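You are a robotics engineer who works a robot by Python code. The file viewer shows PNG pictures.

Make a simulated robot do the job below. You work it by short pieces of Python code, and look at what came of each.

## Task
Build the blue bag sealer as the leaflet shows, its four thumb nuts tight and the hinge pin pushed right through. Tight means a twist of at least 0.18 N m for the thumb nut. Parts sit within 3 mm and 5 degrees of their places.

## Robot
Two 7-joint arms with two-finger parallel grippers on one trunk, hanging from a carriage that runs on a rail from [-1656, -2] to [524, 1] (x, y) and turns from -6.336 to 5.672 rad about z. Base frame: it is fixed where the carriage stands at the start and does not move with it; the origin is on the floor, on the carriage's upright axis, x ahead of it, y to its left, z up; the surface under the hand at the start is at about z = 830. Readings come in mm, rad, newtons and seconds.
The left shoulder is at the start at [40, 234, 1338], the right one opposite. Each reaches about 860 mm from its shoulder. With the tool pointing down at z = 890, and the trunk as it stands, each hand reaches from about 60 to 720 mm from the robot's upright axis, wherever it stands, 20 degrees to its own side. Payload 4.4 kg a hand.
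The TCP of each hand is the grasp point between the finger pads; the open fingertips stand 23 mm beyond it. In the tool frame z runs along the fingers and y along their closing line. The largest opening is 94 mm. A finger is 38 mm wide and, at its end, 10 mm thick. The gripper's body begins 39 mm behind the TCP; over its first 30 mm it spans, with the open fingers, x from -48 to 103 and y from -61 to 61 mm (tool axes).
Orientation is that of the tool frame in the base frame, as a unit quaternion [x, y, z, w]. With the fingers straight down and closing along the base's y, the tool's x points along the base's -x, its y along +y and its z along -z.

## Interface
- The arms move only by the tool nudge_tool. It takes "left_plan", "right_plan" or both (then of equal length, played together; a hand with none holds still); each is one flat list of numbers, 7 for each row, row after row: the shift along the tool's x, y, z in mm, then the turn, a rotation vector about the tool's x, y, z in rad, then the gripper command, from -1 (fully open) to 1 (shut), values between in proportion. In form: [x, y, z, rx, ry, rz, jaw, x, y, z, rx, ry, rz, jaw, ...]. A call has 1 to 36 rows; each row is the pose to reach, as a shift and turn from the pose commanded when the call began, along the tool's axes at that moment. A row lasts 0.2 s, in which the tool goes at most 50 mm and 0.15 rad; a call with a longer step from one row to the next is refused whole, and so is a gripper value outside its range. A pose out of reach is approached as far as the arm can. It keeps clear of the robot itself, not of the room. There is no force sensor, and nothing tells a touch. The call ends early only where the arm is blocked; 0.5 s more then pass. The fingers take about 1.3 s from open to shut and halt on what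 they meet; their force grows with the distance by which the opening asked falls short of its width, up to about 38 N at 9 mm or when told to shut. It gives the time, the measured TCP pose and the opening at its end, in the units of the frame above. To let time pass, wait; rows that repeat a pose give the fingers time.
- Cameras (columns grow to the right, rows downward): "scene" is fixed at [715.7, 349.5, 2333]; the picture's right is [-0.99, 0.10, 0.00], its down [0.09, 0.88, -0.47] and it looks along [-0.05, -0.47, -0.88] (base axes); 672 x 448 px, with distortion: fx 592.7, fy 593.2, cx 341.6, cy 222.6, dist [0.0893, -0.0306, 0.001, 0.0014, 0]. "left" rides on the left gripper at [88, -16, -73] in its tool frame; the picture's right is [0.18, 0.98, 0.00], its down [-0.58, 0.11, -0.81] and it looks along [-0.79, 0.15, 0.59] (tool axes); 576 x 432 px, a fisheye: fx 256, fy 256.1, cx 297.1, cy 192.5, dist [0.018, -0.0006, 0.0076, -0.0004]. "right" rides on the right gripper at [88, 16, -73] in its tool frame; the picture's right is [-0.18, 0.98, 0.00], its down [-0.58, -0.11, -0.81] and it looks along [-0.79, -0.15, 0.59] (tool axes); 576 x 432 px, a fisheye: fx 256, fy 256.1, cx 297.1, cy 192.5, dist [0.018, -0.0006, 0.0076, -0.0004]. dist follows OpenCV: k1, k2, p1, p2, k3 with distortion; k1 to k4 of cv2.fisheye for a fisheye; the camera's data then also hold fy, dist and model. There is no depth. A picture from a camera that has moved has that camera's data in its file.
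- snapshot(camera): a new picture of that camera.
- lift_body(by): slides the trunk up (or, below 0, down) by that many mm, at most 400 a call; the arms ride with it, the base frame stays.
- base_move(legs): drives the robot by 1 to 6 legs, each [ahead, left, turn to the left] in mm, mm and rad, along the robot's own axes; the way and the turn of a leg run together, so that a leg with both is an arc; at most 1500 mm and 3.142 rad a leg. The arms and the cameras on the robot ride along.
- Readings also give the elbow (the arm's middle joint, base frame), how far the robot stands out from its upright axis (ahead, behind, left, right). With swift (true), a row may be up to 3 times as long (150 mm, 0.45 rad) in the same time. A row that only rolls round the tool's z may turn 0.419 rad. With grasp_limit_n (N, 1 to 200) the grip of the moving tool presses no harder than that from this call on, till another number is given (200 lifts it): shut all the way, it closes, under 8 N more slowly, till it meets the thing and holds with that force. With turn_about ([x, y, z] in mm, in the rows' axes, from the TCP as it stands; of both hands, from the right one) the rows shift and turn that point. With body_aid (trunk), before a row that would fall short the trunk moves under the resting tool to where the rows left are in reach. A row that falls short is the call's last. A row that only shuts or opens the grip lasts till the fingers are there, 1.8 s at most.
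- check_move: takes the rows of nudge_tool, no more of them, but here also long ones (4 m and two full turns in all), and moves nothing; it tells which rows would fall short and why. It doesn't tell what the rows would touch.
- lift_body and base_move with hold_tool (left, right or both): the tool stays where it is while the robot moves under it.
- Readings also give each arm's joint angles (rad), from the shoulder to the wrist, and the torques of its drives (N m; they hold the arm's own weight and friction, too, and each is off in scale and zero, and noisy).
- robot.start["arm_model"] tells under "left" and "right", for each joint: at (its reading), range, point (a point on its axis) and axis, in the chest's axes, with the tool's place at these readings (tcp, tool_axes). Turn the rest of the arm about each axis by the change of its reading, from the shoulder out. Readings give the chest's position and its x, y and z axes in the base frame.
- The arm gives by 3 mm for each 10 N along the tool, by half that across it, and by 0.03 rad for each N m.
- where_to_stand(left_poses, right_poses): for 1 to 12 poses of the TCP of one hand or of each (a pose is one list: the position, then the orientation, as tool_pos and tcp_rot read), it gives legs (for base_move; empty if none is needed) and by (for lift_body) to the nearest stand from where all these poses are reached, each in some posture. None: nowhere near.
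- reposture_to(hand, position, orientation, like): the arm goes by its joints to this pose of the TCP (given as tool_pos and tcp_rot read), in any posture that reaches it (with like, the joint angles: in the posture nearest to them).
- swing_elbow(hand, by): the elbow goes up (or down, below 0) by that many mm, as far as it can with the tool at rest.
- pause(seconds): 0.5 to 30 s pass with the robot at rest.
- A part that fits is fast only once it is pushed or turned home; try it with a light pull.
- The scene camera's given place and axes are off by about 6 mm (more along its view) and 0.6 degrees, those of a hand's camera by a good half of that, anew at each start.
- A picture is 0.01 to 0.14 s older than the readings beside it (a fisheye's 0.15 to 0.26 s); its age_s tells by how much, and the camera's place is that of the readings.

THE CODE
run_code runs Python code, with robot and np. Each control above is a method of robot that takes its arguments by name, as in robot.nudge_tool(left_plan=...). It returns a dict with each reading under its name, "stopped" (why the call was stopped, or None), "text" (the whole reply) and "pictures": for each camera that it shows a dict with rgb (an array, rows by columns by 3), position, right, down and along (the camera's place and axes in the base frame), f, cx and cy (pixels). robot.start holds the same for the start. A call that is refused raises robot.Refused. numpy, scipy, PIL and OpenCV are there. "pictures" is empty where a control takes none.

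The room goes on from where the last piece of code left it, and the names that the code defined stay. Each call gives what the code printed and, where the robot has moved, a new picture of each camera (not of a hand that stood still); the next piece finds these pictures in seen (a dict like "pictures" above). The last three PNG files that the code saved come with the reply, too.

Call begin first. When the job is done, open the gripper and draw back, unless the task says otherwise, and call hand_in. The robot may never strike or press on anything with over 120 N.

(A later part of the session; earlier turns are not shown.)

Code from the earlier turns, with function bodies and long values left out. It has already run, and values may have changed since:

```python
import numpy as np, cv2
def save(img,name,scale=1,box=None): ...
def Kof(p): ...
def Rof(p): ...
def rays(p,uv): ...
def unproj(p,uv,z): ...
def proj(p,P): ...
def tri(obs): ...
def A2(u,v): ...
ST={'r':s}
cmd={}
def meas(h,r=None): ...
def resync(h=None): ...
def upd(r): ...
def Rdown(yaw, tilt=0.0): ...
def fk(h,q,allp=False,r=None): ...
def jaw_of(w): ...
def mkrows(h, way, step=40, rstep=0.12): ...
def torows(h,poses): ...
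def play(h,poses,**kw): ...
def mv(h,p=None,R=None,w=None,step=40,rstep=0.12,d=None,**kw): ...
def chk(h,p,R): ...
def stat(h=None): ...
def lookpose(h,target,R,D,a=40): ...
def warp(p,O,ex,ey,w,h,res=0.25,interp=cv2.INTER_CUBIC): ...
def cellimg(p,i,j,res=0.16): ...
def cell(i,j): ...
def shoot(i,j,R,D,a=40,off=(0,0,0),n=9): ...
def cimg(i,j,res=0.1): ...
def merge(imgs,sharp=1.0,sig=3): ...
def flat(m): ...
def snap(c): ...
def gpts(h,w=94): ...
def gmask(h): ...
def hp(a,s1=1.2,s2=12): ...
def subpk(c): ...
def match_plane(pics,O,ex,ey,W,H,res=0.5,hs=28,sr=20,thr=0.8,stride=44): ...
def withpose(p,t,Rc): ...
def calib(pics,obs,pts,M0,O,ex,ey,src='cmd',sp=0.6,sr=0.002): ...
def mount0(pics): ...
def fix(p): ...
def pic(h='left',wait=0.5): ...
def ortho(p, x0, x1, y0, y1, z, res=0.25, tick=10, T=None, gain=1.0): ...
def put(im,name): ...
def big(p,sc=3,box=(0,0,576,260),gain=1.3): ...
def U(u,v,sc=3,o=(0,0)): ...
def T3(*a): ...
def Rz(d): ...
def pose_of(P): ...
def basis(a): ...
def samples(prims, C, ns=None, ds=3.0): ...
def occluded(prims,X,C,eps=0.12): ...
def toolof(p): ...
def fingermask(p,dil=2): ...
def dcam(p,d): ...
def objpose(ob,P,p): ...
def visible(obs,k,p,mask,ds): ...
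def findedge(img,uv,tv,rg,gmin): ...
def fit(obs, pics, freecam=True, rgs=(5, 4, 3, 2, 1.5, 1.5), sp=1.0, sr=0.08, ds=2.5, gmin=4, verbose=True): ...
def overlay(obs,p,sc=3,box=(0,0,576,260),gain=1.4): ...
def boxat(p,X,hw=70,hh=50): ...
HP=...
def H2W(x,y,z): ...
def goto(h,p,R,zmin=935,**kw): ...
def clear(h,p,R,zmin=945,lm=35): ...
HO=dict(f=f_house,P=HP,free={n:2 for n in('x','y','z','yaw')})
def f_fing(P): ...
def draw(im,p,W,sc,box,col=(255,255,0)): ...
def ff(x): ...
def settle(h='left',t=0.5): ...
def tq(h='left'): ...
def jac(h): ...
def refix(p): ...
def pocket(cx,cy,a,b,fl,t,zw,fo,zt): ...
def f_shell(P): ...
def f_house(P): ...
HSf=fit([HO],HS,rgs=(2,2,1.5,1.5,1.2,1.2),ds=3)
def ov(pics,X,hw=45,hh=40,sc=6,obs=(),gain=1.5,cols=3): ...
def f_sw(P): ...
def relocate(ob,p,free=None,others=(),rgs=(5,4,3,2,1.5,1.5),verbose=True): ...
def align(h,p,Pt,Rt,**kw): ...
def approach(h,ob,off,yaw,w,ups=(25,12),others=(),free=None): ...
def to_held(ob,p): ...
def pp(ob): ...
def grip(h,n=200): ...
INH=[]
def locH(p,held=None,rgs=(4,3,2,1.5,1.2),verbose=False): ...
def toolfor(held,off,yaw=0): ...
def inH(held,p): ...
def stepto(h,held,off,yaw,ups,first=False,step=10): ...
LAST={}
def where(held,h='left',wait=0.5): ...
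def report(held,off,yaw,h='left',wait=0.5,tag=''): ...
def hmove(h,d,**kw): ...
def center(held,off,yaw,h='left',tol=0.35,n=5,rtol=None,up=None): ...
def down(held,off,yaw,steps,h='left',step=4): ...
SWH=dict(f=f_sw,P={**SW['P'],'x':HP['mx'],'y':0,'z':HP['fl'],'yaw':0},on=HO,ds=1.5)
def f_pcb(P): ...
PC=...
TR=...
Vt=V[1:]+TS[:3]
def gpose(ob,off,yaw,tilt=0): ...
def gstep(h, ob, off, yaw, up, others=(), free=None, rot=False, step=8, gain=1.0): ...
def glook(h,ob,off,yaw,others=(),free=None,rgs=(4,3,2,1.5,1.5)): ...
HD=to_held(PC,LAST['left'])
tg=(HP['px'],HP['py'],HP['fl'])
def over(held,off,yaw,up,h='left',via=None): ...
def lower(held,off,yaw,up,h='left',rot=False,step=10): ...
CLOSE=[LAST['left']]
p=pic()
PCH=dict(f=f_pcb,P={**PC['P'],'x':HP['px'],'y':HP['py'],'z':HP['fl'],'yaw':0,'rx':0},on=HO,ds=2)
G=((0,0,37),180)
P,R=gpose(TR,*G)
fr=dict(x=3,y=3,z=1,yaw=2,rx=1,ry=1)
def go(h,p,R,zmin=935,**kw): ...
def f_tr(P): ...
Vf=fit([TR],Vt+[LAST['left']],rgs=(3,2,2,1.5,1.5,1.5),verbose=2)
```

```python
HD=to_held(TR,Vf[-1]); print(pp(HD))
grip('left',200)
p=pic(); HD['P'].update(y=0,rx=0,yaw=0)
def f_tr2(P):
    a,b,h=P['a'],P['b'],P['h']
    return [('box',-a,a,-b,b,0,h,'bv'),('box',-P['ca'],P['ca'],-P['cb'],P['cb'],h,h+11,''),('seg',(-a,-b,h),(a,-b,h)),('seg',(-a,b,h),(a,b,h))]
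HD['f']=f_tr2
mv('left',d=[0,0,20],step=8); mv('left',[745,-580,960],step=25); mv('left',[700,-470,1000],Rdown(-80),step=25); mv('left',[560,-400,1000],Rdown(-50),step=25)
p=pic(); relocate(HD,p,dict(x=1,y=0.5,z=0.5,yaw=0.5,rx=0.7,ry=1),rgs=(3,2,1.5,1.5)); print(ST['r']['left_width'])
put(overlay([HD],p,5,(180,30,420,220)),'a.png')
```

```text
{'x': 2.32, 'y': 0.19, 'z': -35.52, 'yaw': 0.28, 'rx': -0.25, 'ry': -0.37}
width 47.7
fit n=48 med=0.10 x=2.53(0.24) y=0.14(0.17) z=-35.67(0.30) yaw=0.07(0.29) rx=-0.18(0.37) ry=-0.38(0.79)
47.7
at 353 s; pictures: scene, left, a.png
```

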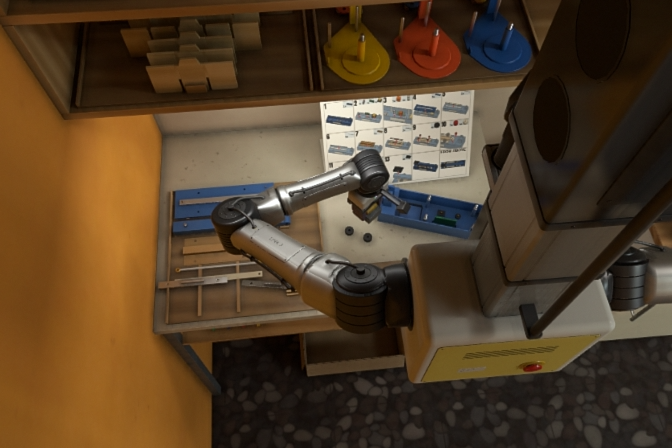

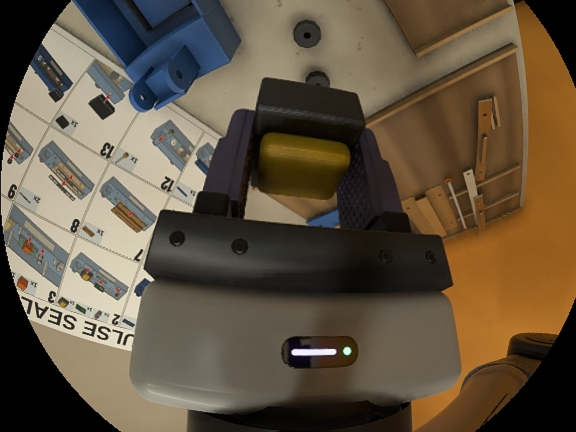

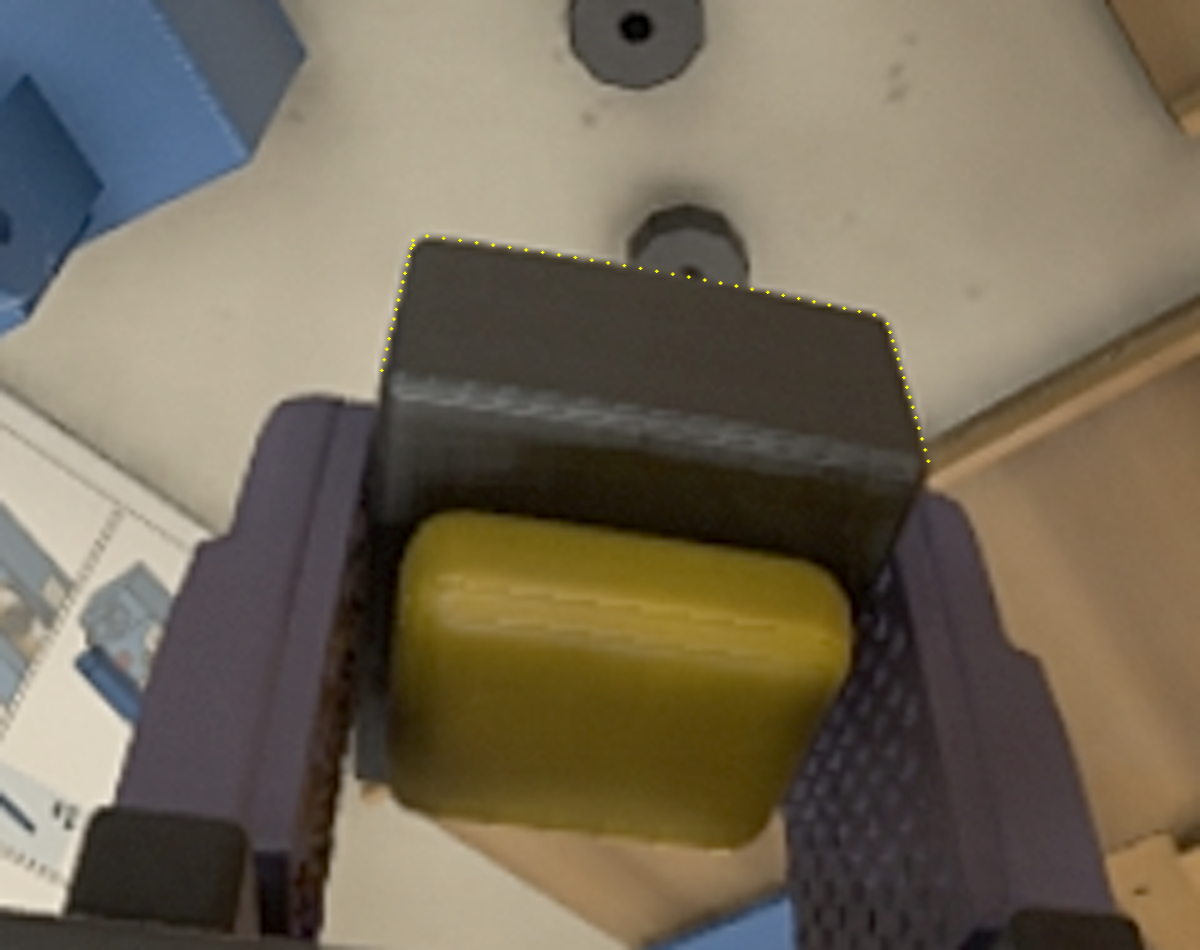

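```python
def f_lug(P):
    pr=[]; r=P['r']; lx=P['lx']; lz=P['lz']; hb=HP['hb']
    for y0,y1 in ((P['yi'],P['yo']),(-P['yo'],-P['yi'])):
        pr+=[('box',lx-r,lx+r,y0,y1,hb,lz,'bv'),('cyl',(lx,y0,lz),'y',r,y1-y0,'v')]
        for y in (y0,y1): pr+=[('circ',(lx,y,lz),'y',r,-90,90),('circ',(lx,y,lz),'y',P['hr'])]
    pr+=[('box',P['bx0'],P['bx1'],-P['by'],P['by'],hb,P['bz'],'tv'),('box',P['fx0'],P['fx1'],-P['yi'],P['yi'],hb,P['fz'],'t')]
    return pr
LG=dict(f=f_lug,on=HO,P=dict(x=0,y=0,z=0,yaw=0,lx=176,lz=80,r=13.5,yi=15.5,yo=21,hr=3.5,bx0=190,bx1=193,by=15,bz=86,fx0=164,fx1=167,fz=66),ds=2)
def f_shell0(P): return f_shell_old(P)[:-1]
f_shell_old=f_shell; f_shell=f_shell0
HP0=dict(HP); HP.update(x=320.68,y=-419.84,z=833.92,yaw=-18.52,rx=0,ry=0)
TH=pose_of(HP)
Vl=[HSf[k] for k in (0,2,3,4,5,6,7)]
print(TH[1].T@(T3((HSf[4],(1553,801-780)),(HSf[3],(1327,1238-780)))[0]-TH[0]))
LG['free']=dict(lx=3,lz=4,r=2,yi=2,yo=2,hr=1,bx0=3,bx1=3,by=2,bz=5,fx0=3,fx1=3,fz=6)
fit([LG,{**HO,'use':False,'free':{}}],Vl,freecam=False,rgs=(5,4,3,2,2,1.5,1.5))
put(ov(Vl[:6],H2W(178,0,78),45,45,6,[LG],gain=1.8),'a.png')
```

```text
[175.31  21.31  83.27]
fit n=1702 med=0.23 lx=174.14(0.04) lz=84.45(0.09) r=11.60(0.05) yi=16.79(0.03) yo=21.62(0.03) hr=3.42(0.10) bx0=189.94(0.08) bx1=189.94(0.08) by=18.42(0.06) bz=84.62(0.12) fx0=161.05(0.11) fx1=166.53(0.11) fz=71.65(0.19)
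at 353 s; pictures: a.png
```

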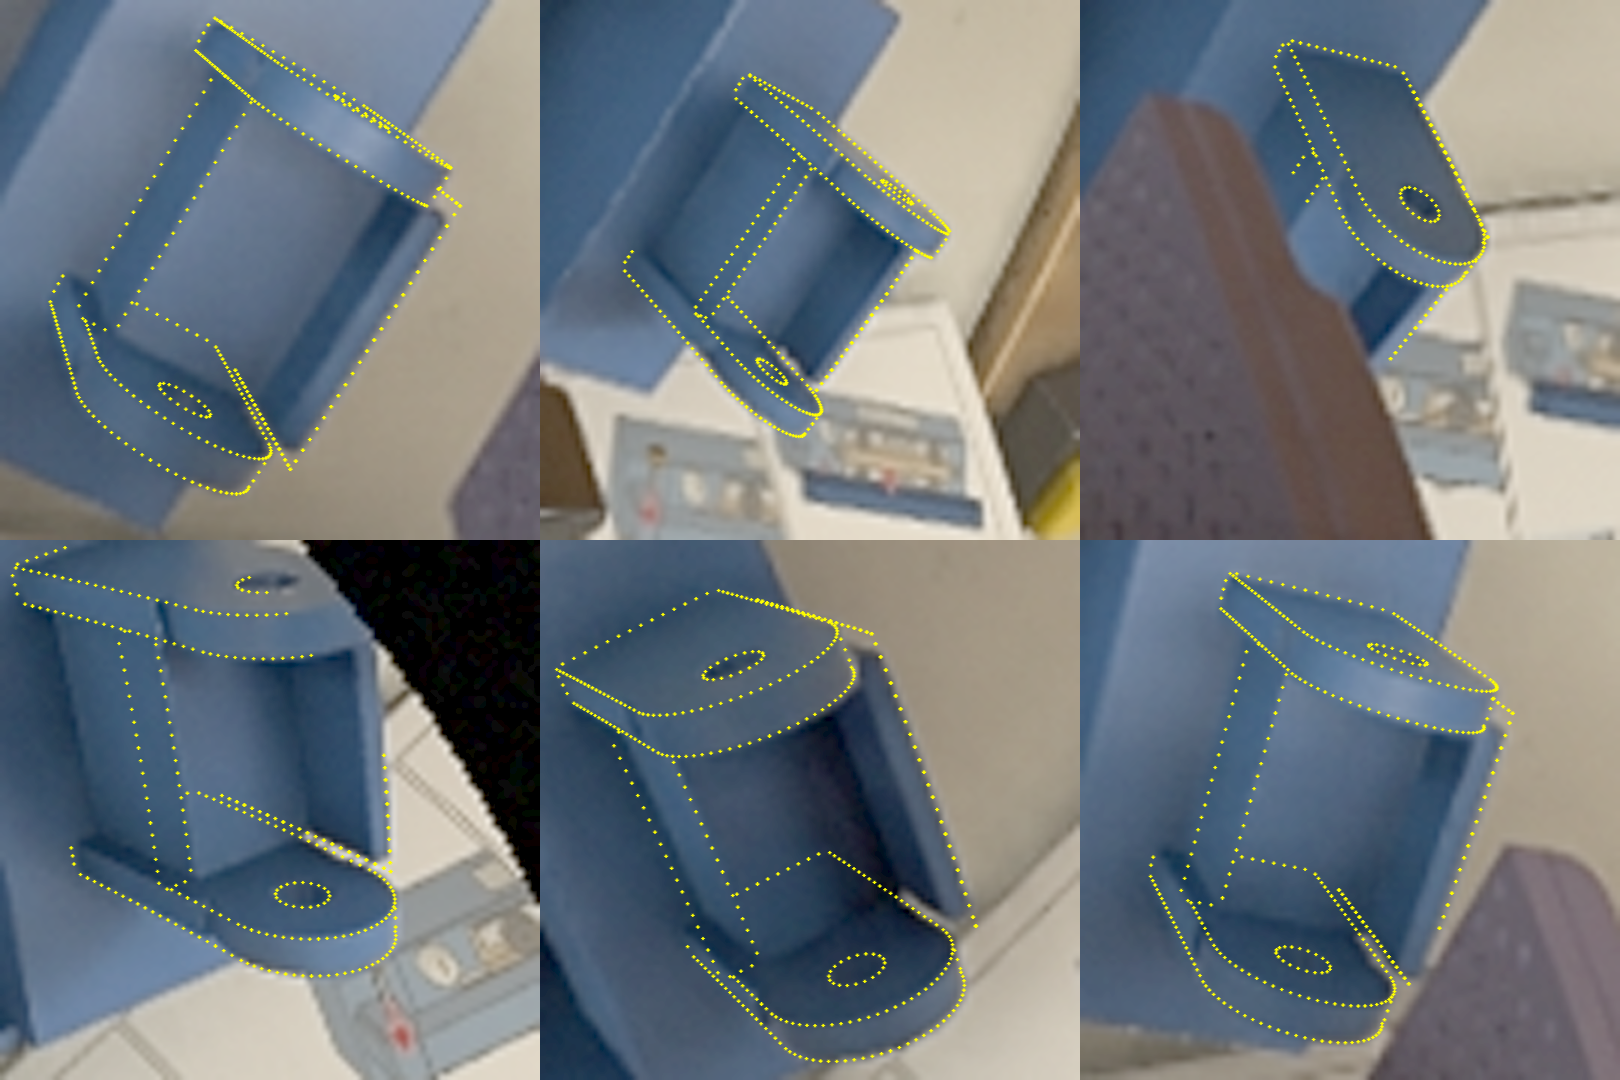

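```python
def f_lug(P):
    pr=[]; r=P['r']; lx=P['lx']; lz=P['lz']; hb=HP['hb']
    for y0,y1 in ((P['yi'],P['yo']),(-P['yo'],-P['yi'])):
        pr+=[('box',lx-r,lx+r,y0,y1,hb,lz,'bv'),('cyl',(lx,y0,lz),'y',r,y1-y0,'v')]
        for y in (y0,y1): pr+=[('circ',(lx,y,lz),'y',r,-90,90),('circ',(lx,y,lz),'y',P['hr'])]
    pr+=[('box',P['bx0'],P['bx1'],-P['by'],P['by'],hb,P['bz'],'tv'),('box',P['fx0'],P['bx0'],-P['yi'],P['yi'],hb,P['fz'],'tb')]
    return pr
LG['f']=f_lug; LG['P'].update(bx0=187,bx1=190,by=16.8,fx0=166,fz=72)
LG['free']=dict(lx=1,lz=1,r=1,yi=1,yo=1,hr=1,bx0=2,bx1=2,by=2,bz=3,fx0=3,fz=3)
fit([LG,{**HO,'use':False,'free':{}}],Vl,freecam=False,rgs=(3,2,2,1.5,1.5))
def f_house(P):
    fl=P['fl']; pr=f_shell(P)+f_lug(LG['P'])
    pr+=[('box',P['rx0']-P['rw'],P['rx0']+P['rw'],P['ry0']-P['rd'],P['ry0']+P['rd'],fl,P['rh'],'tb'),('cyl',(P['fx'],P['fy'],fl),'z',P['fr'],P['fh']-fl,'tb')]
    pr+=pocket(P['mx'],P['my'],P['ma'],P['mb'],fl,P['pt'],P['mz']-3,P['fo'],P['mz'])
    pr+=pocket(P['px'],P['py'],P['pa'],P['pb'],fl,P['pt'],P['pz']-3,P['fo'],P['pz'])
    pr+=pocket(P['tx'],P['ty'],P['ta'],P['tb'],fl,P['pt'],P['tz']-3,P['fo'],P['tz'])
    return pr
HO['f']=f_house; HP['rh']=6.8
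HD['P'].update(ry=0,rx=0)
tg=(HP['tx'],0,HP['fl'])
P,R=toolfor(HD,np.array(tg)+[0,0,115],180); print(P,chk('left',P,R))
over(HD,tg,180,115); lower(HD,tg,180,65,rot=True); lower(HD,tg,180,32); e=center(HD,tg,180,tol=0.6,n=3)
put(overlay([HO,HD,PCH],LAST['left'],3,gain=1.8),'a.png'); stat('left')
```

```text
fit n=1661 med=0.23 lx=174.13(0.04) lz=84.41(0.09) r=11.63(0.05) yi=16.78(0.03) yo=21.62(0.03) hr=3.44(0.10) bx0=186.65(0.07) bx1=190.08(0.10) by=16.36(0.09) bz=84.34(0.13) fx0=166.38(0.09) fz=72.05(0.12)
[ 424.91 -454.61  988.49] every row is in reach
over pos [  0.91   1.18 115.94] rot [ 0.21  0.46 -0.12] m-c [2.51 0.51 0.81] H [ 321.76 -419.73  833.82  -18.67] w 47.7
to65 pos [-1.1  -0.17 63.72] rot [ 0.28  0.01 -0.19] m-c [ 1.   -0.7  -0.04] H [ 321.4  -421.11  834.2   -18.63] w 47.7
to32 pos [ 0.04 -0.77 32.53] rot [ 0.22  0.   -0.11] m-c [ 1.21 -1.97  0.39] H [ 321.94 -421.3   834.09  -18.7 ] w 47.7
c pos [ 0.1  -0.85 32.62] rot [ 0.22 -0.02 -0.15] m-c [ 1.22 -2.07  0.44] H [ 321.88 -421.36  834.1   -18.67] w 47.7
c pos [-0.27  0.04 32.71] rot [ 0.21 -0.05 -0.14] m-c [ 0.72 -2.1   0.58] H [ 321.69 -421.53  834.09  -18.71] w 47.7
left p [ 425.5 -455.9  906.4] dp [ 0.77 -1.35  0.55] drot(deg,base) [ 0.57  0.33 -0.41] w 47.7 q [0.92, 0.35, -1.38, 1.68, 0.97, -1.58, 2.51] elb [730.5, -335.5, 1084.8]
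at 361 s; pictures: scene, left, a.png
```

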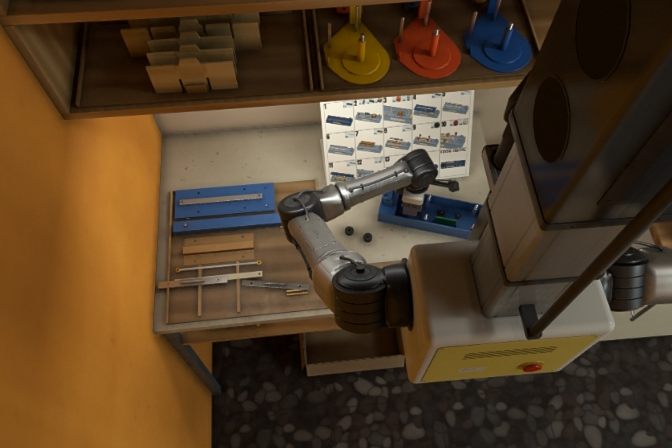

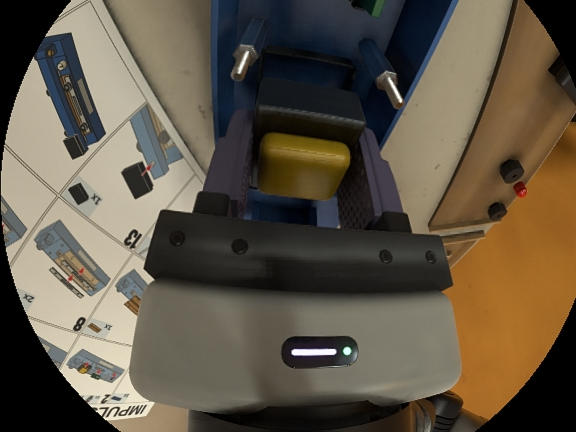

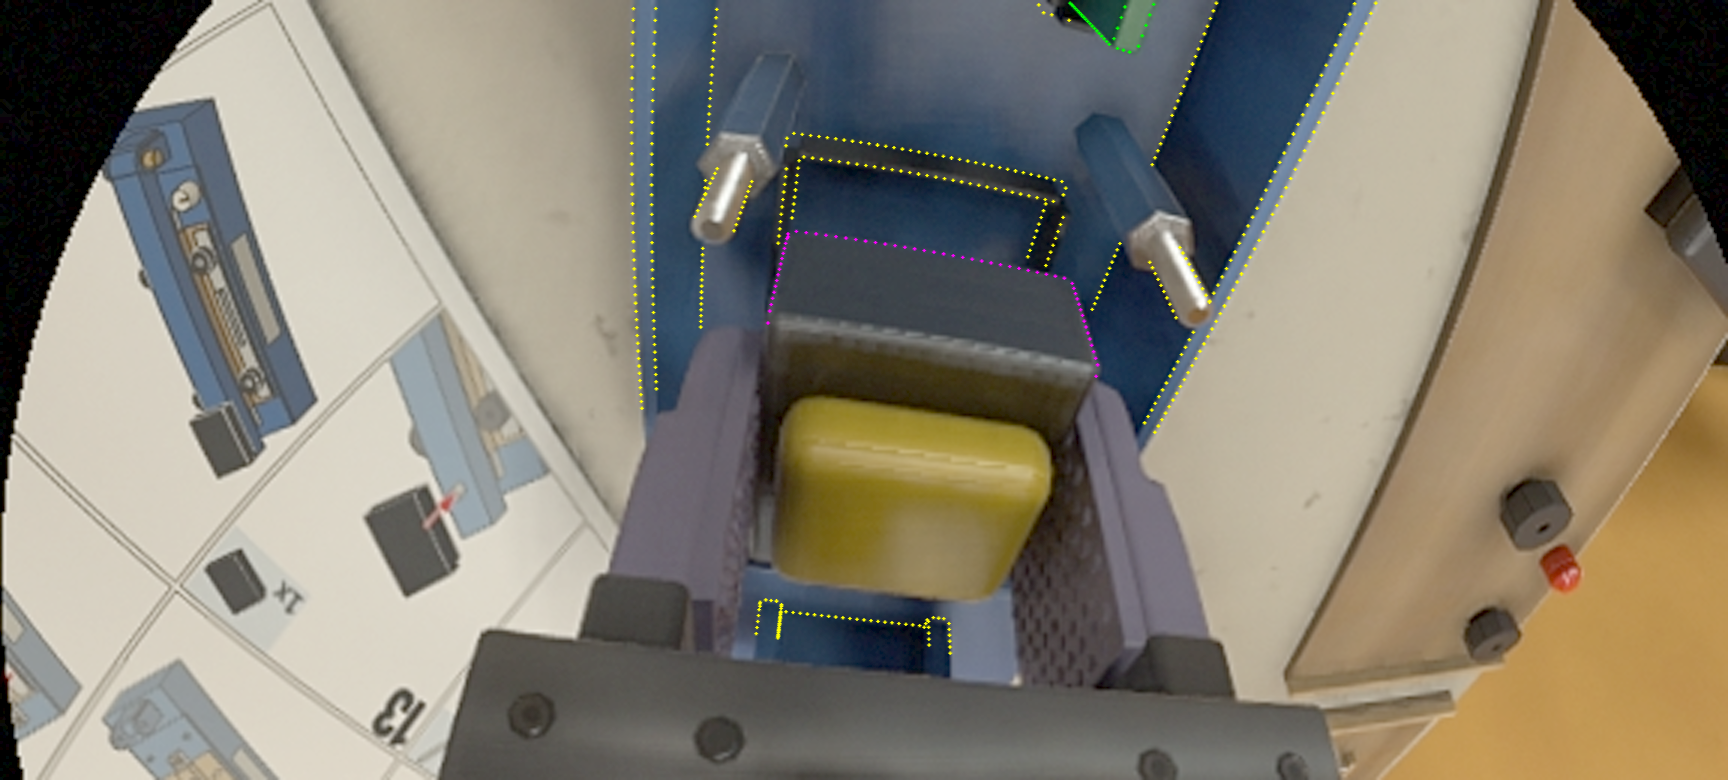

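```python
e=down(HD,tg,180,[10,9]); e=center(HD,tg,180,tol=0.6,n=3)
def seat(held,off,yaw,h='left',dz=2.0,nmax=12,stall=2.5,fast=6,lat=2.5):
    # go down until the part lags the command by `stall` mm
    e0,_=report(held,off,yaw,h,wait=0,tag='s0'); z0=cmd[h][0][2]; e=e0
    for i in range(nmax):
        d=dz if e[2]<fast+2*dz else 2*dz
        r=mv(h,d=[0,0,-d],step=3); e,rr=report(held,off,yaw,h,tag='s')
        lag=(z0-cmd[h][0][2])-(e0[2]-e[2])
        if r['stopped'] or lag>stall or np.hypot(e[0],e[1])>lat: break
    print('lag',round(lag,2)); return e,lag
e,lag=seat(HD,tg,180)
put(overlay([HO,HD,PCH],LAST['left'],3,gain=1.8),'a.png')
```

```text
d10.0 pos [-0.23  0.42 22.09] rot [ 0.19 -0.05 -0.11] m-c [ 0.6  -0.54 -0.06] H [ 321.37 -420.32  834.13  -18.69] w 47.7
d9.0 pos [-0.59 -0.58 13.24] rot [ 0.24 -0.03 -0.14] m-c [-0.81 -2.13 -0.72] H [ 320.6  -421.14  833.29  -18.66] w 47.7
c pos [-0.53 -0.63 13.32] rot [ 0.25 -0.02 -0.13] m-c [-0.71 -2.23 -0.62] H [ 320.62 -421.28  833.31  -18.61] w 47.7
c pos [ 0.36 -0.   13.3 ] rot [ 0.23 -0.03 -0.14] m-c [ 0.67 -2.03 -1.27] H [ 321.56 -421.06  832.69  -18.57] w 47.7
s0 pos [ 0.38  0.01 13.3 ] rot [ 0.23 -0.03 -0.13] m-c [ 0.67 -2.03 -1.27] H [ 321.55 -421.04  832.69  -18.58] w 47.7
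s pos [-0.59  1.12  9.58] rot [ 0.22 -0.01 -0.17] m-c [-0.79 -0.72  0.03] H [ 320.69 -420.93  833.72  -18.68] w 47.7
s pos [-0.47  1.04  7.53] rot [ 0.23 -0.04 -0.17] m-c [-0.89 -0.98 -0.47] H [ 320.5  -421.16  833.27  -18.64] w 47.7
s pos [-0.54  0.58  6.55] rot [ 0.25 -0.04 -0.18] m-c [-0.52 -0.46  0.29] H [ 321.08 -420.21  833.01  -18.63] w 47.7
s pos [-0.35  0.53  4.01] rot [ 0.16 -0.05 -0.12] m-c [-0.62  0.21  0.69] H [ 320.77 -419.63  833.94  -18.57] w 47.7
s pos [-0.37  0.53  2.01] rot [ 0.14 -0.02 -0.09] m-c [-0.49 -1.   -0.33] H [ 320.91 -420.8   832.93  -18.6 ] w 47.7
s pos [-0.31  0.09  0.58] rot [ 0.03 -0.15 -0.19] m-c [-0.04 -1.28  1.66] H [ 321.51 -420.76  834.32  -18.61] w 47.7
s pos [-0.3   0.12  0.55] rot [-0.15 -0.36 -0.26] m-c [-1.09 -1.36  3.11] H [ 320.55 -420.99  833.74  -18.61] w 47.7
lag 3.25
at 373 s; pictures: scene, left, a.png
```

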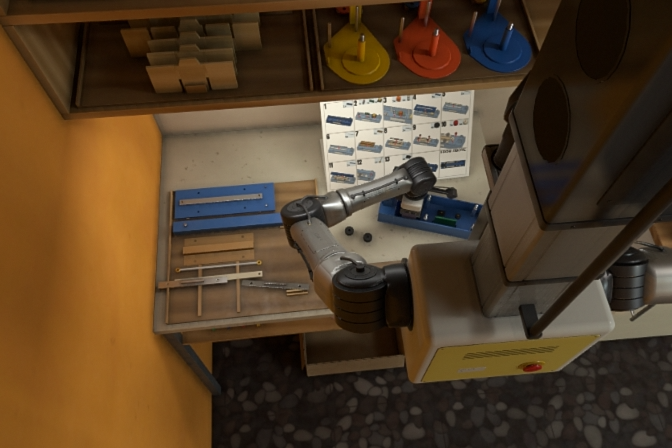

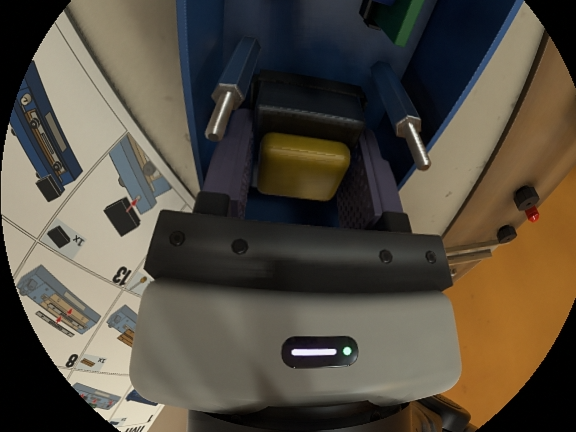

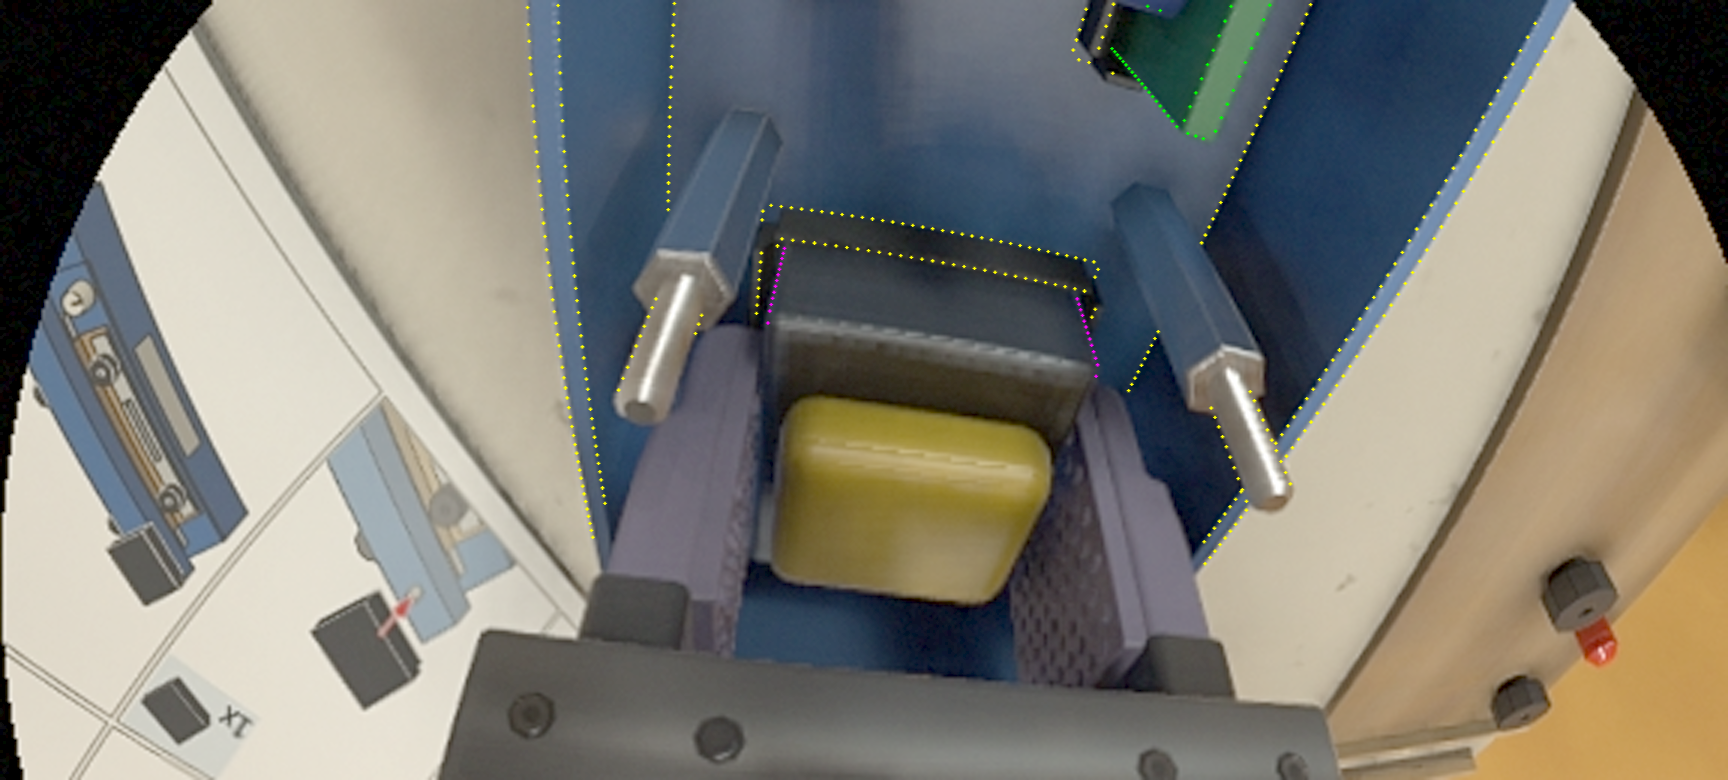

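```python
CLOSE.append(LAST['left'])
mv('left',d=[0,0,2]); mv('left',w=52); upd(robot.pause(seconds=0.5)); print(ST['r']['left_width'])
mv('left',d=[0,0,20],step=6); report(HD,tg,180); mv('left',d=[0,0,60],step=15); mv('left',d=[0,0,20],w=94)
Rk=Rdown(-100,20); go('left',lookpose('left',H2W(40,0,10),Rk,240,30),Rk,935)
p=pic(); locH(p)
TRH=dict(f=f_tr,P={**TR['P'],'x':HP['tx'],'y':0,'z':HP['fl'],'yaw':0,'rx':0,'ry':0},on=HO,ds=2)
relocate(TRH,p,dict(x=1.,y=1.,z=0.5,yaw=1),others=[HO],rgs=(3,2,1.5,1.5))
relocate(PCH,p,dict(x=1.,y=0.3,z=0.3,yaw=1,rx=4),others=[HO],rgs=(4,3,2,1.5,1.5))
INH.append(TRH)
put(overlay([HO,TRH,PCH,SWH],p,4,(60,0,500,220),gain=1.8),'a.png')
```

```text
51.6
 pos [-0.13  0.34 20.07] rot [-0.08 -0.2   0.32] m-c [ 0.35 -1.78  0.85] H [ 321.65 -421.43  834.06  -18.62] w 51.6
fit n=128 med=0.32 x=106.82(0.18) y=-0.73(0.11) z=3.26(0.39) yaw=-0.29(0.26)
fit n=85 med=0.20 x=9.81(0.19) y=17.45(0.26) z=3.95(0.29) yaw=0.14(0.23) rx=0.05(0.43)
at 382 s; pictures: scene, left, a.png
```

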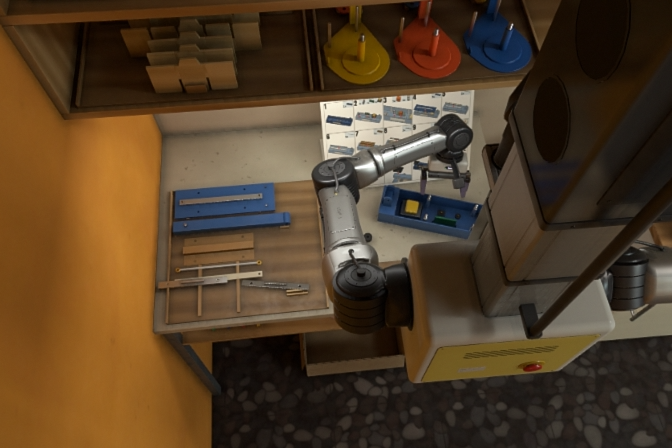

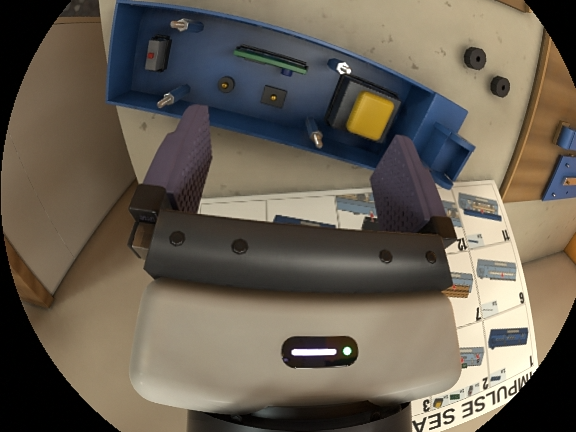

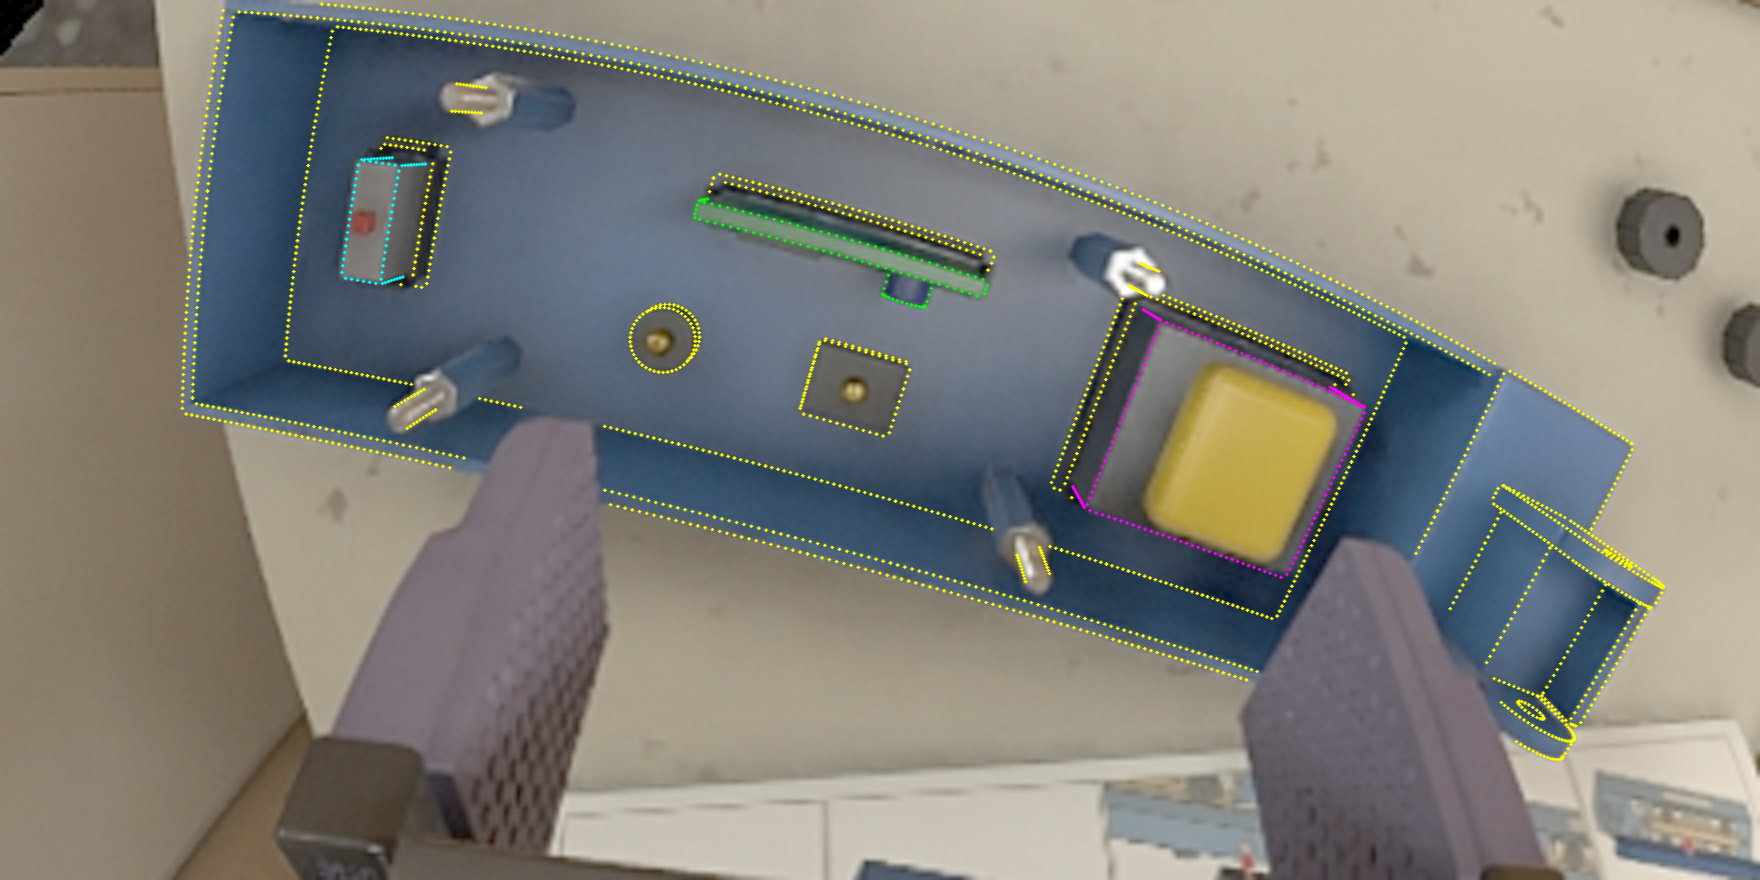

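```python
HS2=[p]
V=[]
mv('left',[330,-380,990],Rdown(-100,5))
for tg_,yaw,tl,D in (((255,-295,845),-70,5,200),((255,-295,845),-110,15,190),((255,-295,845),-150,5,195),((255,-290,845),-190,5,195)):
    Rk=Rdown(yaw,tl); p=lookpose('left',tg_,Rk,D,33)
    if goto('left',p,Rk,890): V.append(pic())
VR=V; stat('left')
put(np.vstack([np.hstack([big(p,2.8,(140,20,450,200),1.5) for p in V[i:i+2]]) for i in range(0,len(V)-1,2)]),'a.png')
```

```text
left p [ 266.4 -289.4  939.3] dp [ 2.47 -0.87  2.67] drot(deg,base) [ 0.23  0.15 -0.33] w 94.2 q [1.18, -0.1, -1.82, 1.77, 1.17, -1.54, 0.2] elb [562.6, -378.0, 1150.7]
at 391 s; pictures: scene, left, a.png
```

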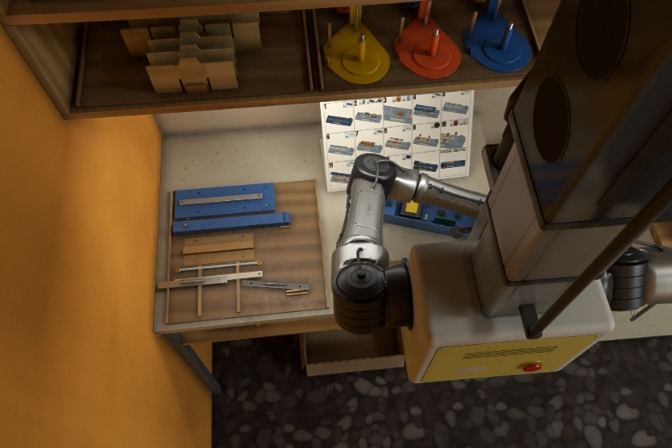

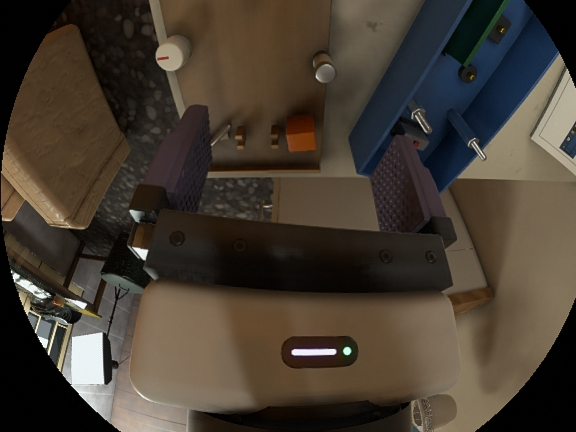

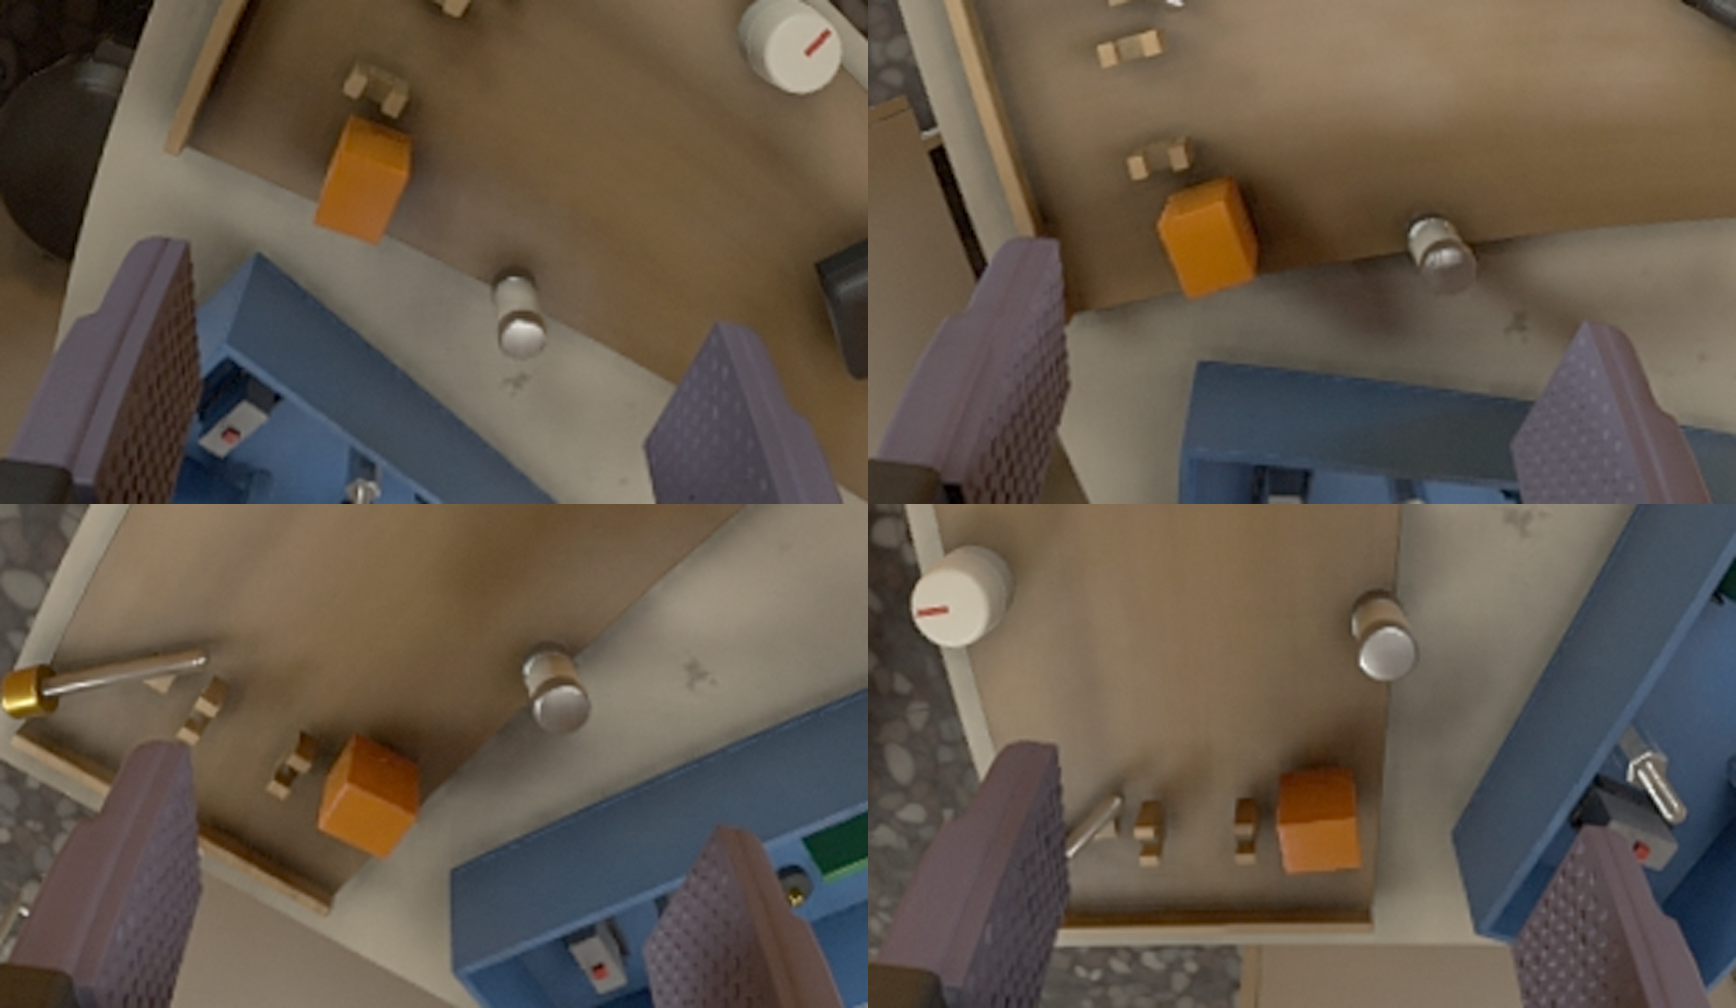

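```python
def VV(k,u,v): return (VR[k],U(u-868*(k%2),v-504*(k//2),2.8,(140,20)))
print('relay top',tri([VV(0,348,192),VV(1,1207,243),VV(2,364,812),VV(3,1322,843)]))
print('fuse top',tri([VV(0,521,336),VV(1,1451,268),VV(2,562,708),VV(3,1387,653)]))
print('cradle',tri([VV(0,395,100),VV(1,1180,157),VV(2,298,762),VV(3,1246,822)]))
def f_box(P): return [('box',-P['a'],P['a'],-P['b'],P['b'],0,P['h'])]
def f_cyl(P): return [('cyl',(0,0,0),'z',P['r'],P['h'])]
X=tri([VV(0,348,192),VV(1,1207,243),VV(2,364,812),VV(3,1322,843)])[0]
RL=dict(f=f_box,P=dict(x=X[0],y=X[1],z=836,yaw=-88,a=11,b=9,h=X[2]-836),free=dict(x=2,y=2,yaw=5,a=1,b=1,h=2),ds=1.5)
X=tri([VV(0,521,336),VV(1,1451,268),VV(2,562,708),VV(3,1387,653)])[0]
FU=dict(f=f_cyl,P=dict(x=X[0],y=X[1],z=836,yaw=0,r=6.5,h=X[2]-836),free=dict(x=2,y=2,r=1,h=2),ds=1.5)
fit([RL,FU],VR,rgs=(4,3,2),freecam=False); RL['free']['z']=1; FU['free']['z']=1
Vf=fit([RL,FU],VR,rgs=(3,2,2,1.5,1.5),verbose=2)
put(np.vstack([ov(Vf,(RL['P']['x'],RL['P']['y'],848),30,30,7,[RL,FU],cols=4),ov(Vf,(FU['P']['x'],FU['P']['y'],850),30,30,7,[RL,FU],cols=4)]),'a.png')
```

```text
relay top (array([ 226.2 , -292.88,  856.38]), [array([ 2.1, -1.5]), array([-1.4,  1.8]), array([1.2, 0.4]), array([-0.5, -0.1])])
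fuse top (array([ 286.68, -307.17,  862.98]), [array([ 0.3, -0.1]), array([-0.6,  0.6]), array([ 0.7, -1.2]), array([-0.,  1.])])
cradle (array([ 224.62, -270.34,  846.52]), [array([-0.9, -0. ]), array([0.3, 0. ]), array([ 1.4, -2.1]), array([-0.5,  2. ])])
fit n=892 med=0.40 x=227.61(0.04) y=-292.27(0.04) yaw=-82.38(0.22) a=10.97(0.04) b=8.86(0.04) h=25.88(0.15) x=286.35(0.05) y=-307.00(0.05) r=6.45(0.03) h=29.48(0.16)
fit n=897 med=0.21 x=227.92(0.53) y=-292.14(0.52) yaw=-82.56(0.22) a=10.84(0.06) b=8.82(0.05) h=26.75(0.23) z=835.66(0.67) x=286.63(0.49) y=-306.66(0.54) r=6.51(0.04) h=29.96(0.29) z=835.90(0.67)
  cam 0 [ 0.1   0.04 -0.18  0.01  0.01  0.05]
  cam 1 [ 0.35 -0.4  -0.2   0.01  0.02  0.01]
  cam 2 [ 0.66  0.13  0.24  0.   -0.01  0.01]
  cam 3 [-1.26  0.1   0.58  0.01  0.01 -0.06]
at 391 s; pictures: a.png
```

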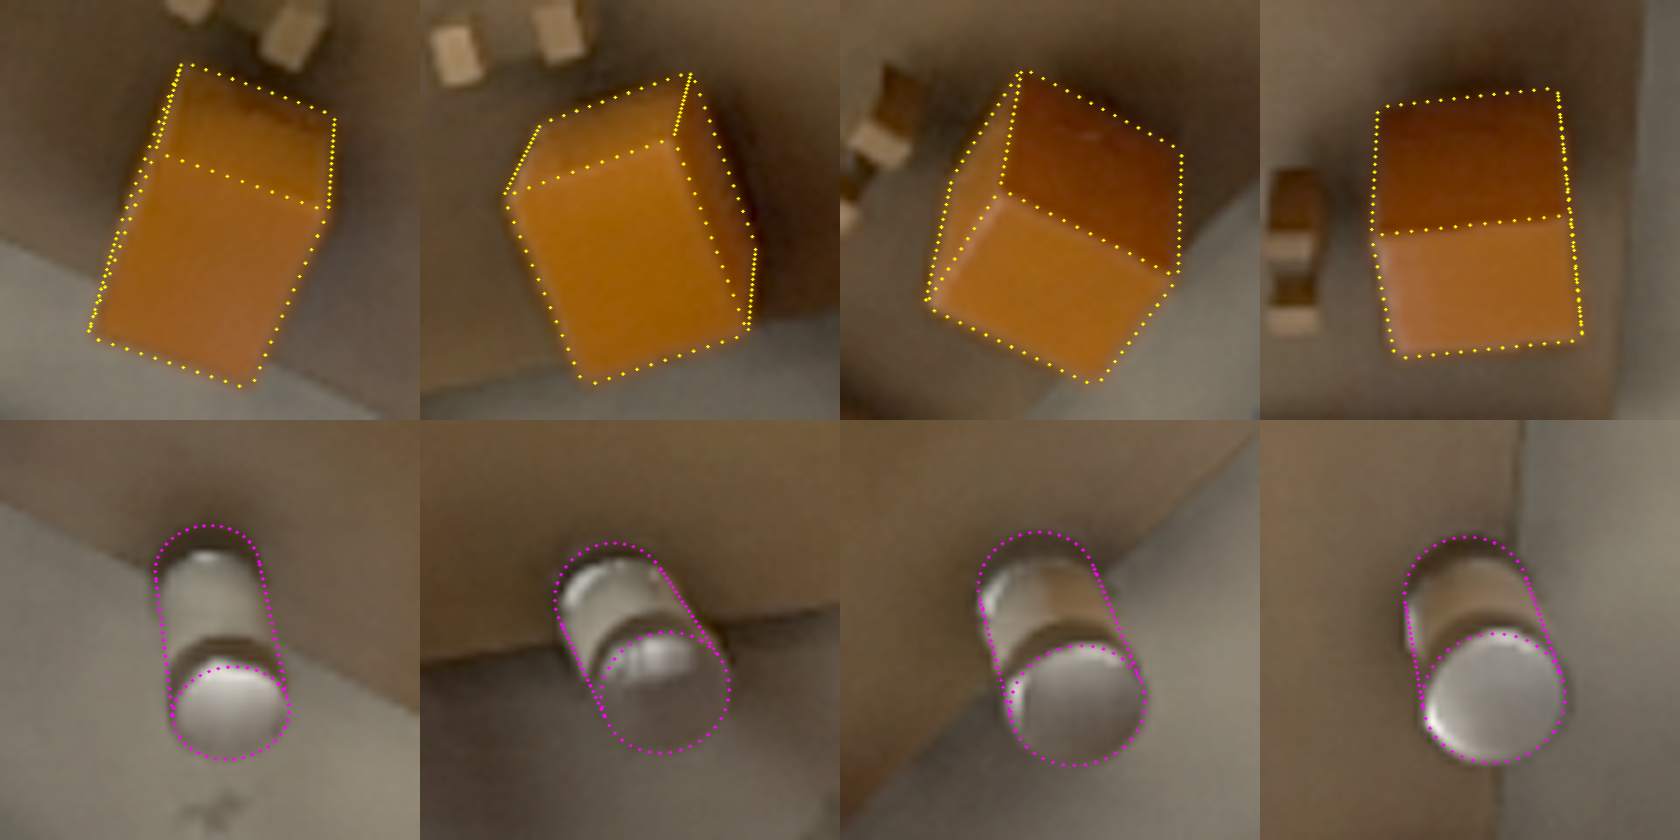

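```python
HREF=dict(x=320.68,y=-419.84,z=833.92,yaw=-18.52,rx=0,ry=0)
HP.update(HREF); HO['free']={}
def f_sock(P):
    fl=HP['fl']
    return [('box',P['rx0']-P['rw'],P['rx0']+P['rw'],P['ry0']-P['rd'],P['ry0']+P['rd'],fl,P['rh'],'tb'),('cyl',(P['fx'],P['fy'],fl),'z',P['fr'],P['fh']-fl,'tb'),
            ('cyl',(P['rx0'],P['ry0'],P['rh']),'z',P['pr'],P['ph'],'bv'),('cyl',(P['fx'],P['fy'],P['fh']),'z',P['pr'],P['ph'],'bv')]
Cf=fit([HO]+[{**o,'use':False,'free':{}} for o in (PCH,)],CLOSE[:2]+HS2,rgs=(3,2,1.5,1.2),verbose=2)
SK=dict(f=f_sock,on=HO,P=dict(x=0,y=0,z=0,yaw=0,pr=2.4,ph=4,**{k:HP[k] for k in('rx0','ry0','rw','rd','rh','fx','fy','fr','fh')}),ds=1.2)
SK['free']={k:1 for k in('rx0','ry0','rw','rd','rh','fx','fy','fr','fh','pr')}
HOs=dict(f=f_shell,P=HP,use=False,free={})
fit([SK,HOs],Cf+[HSf[k] for k in (0,1,2,3,6,7)],freecam=False,rgs=(2,2,1.5,1.5))
put(np.vstack([ov([Cf[0],Cf[1],Cf[2],HSf[3]],H2W(22,-17,9),22,22,9,[SK],gain=2.2,cols=4),ov([Cf[0],Cf[1],Cf[2],HSf[3]],H2W(-25,-17,9),22,22,9,[SK],gain=2.2,cols=4)]),'a.png')
G=((0,0,38),-90); P,R=gpose(RL,*G)
mv('left',w=30); go('left',P+[0,0,45],R,890)
fr=dict(x=3,y=3,z=0.5,yaw=2)
glook('left',RL,*G,free=fr); gstep('left',RL,*G,16,rot=True,free=fr); e=gstep('left',RL,*G,0,free=fr,step=6)
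put(overlay([RL],LAST['left'],5,(180,40,420,220)),'b.png')
```

```text
fit n=2405 med=0.15 
  cam 0 [0.1  0.02 0.04 0.05 0.02 0.13]
  cam 1 [-0.53  0.71 -0.77  0.06  0.05  0.08]
  cam 2 [ 0.11 -0.04 -0.71  0.05 -0.08 -0.05]
fit n=1245 med=0.22 rx0=21.80(0.04) ry0=-17.06(0.05) rw=11.41(0.04) rd=9.45(0.03) rh=6.51(0.12) fx=-25.09(0.07) fy=-17.02(0.06) fr=7.97(0.04) fh=9.32(0.14) pr=1.83(0.06)
tool err (x,y,up) [ 0.94 -1.98 46.  ] rot [ 0.19  0.17 -1.1 ] obj [228.15, -291.99, 836.08, -81.57, 0.0, 0.0] m-c [ 1.45 -1.67  1.43]
tool err (x,y,up) [ 0.44  1.04 16.35] rot [0.17 0.11 1.39] obj [228.36, -292.16, 835.39, -83.07, 0.0, 0.0] m-c [ 1.98 -0.75  1.08]
tool err (x,y,up) [-0.65 -0.58  0.59] rot [0.18 0.03 1.21] obj [228.5, -291.06, 835.22, -82.96, 0.0, 0.0] m-c [ 1.54 -0.32  1.5 ]
at 397 s; pictures: scene, left, a.png, b.png
```

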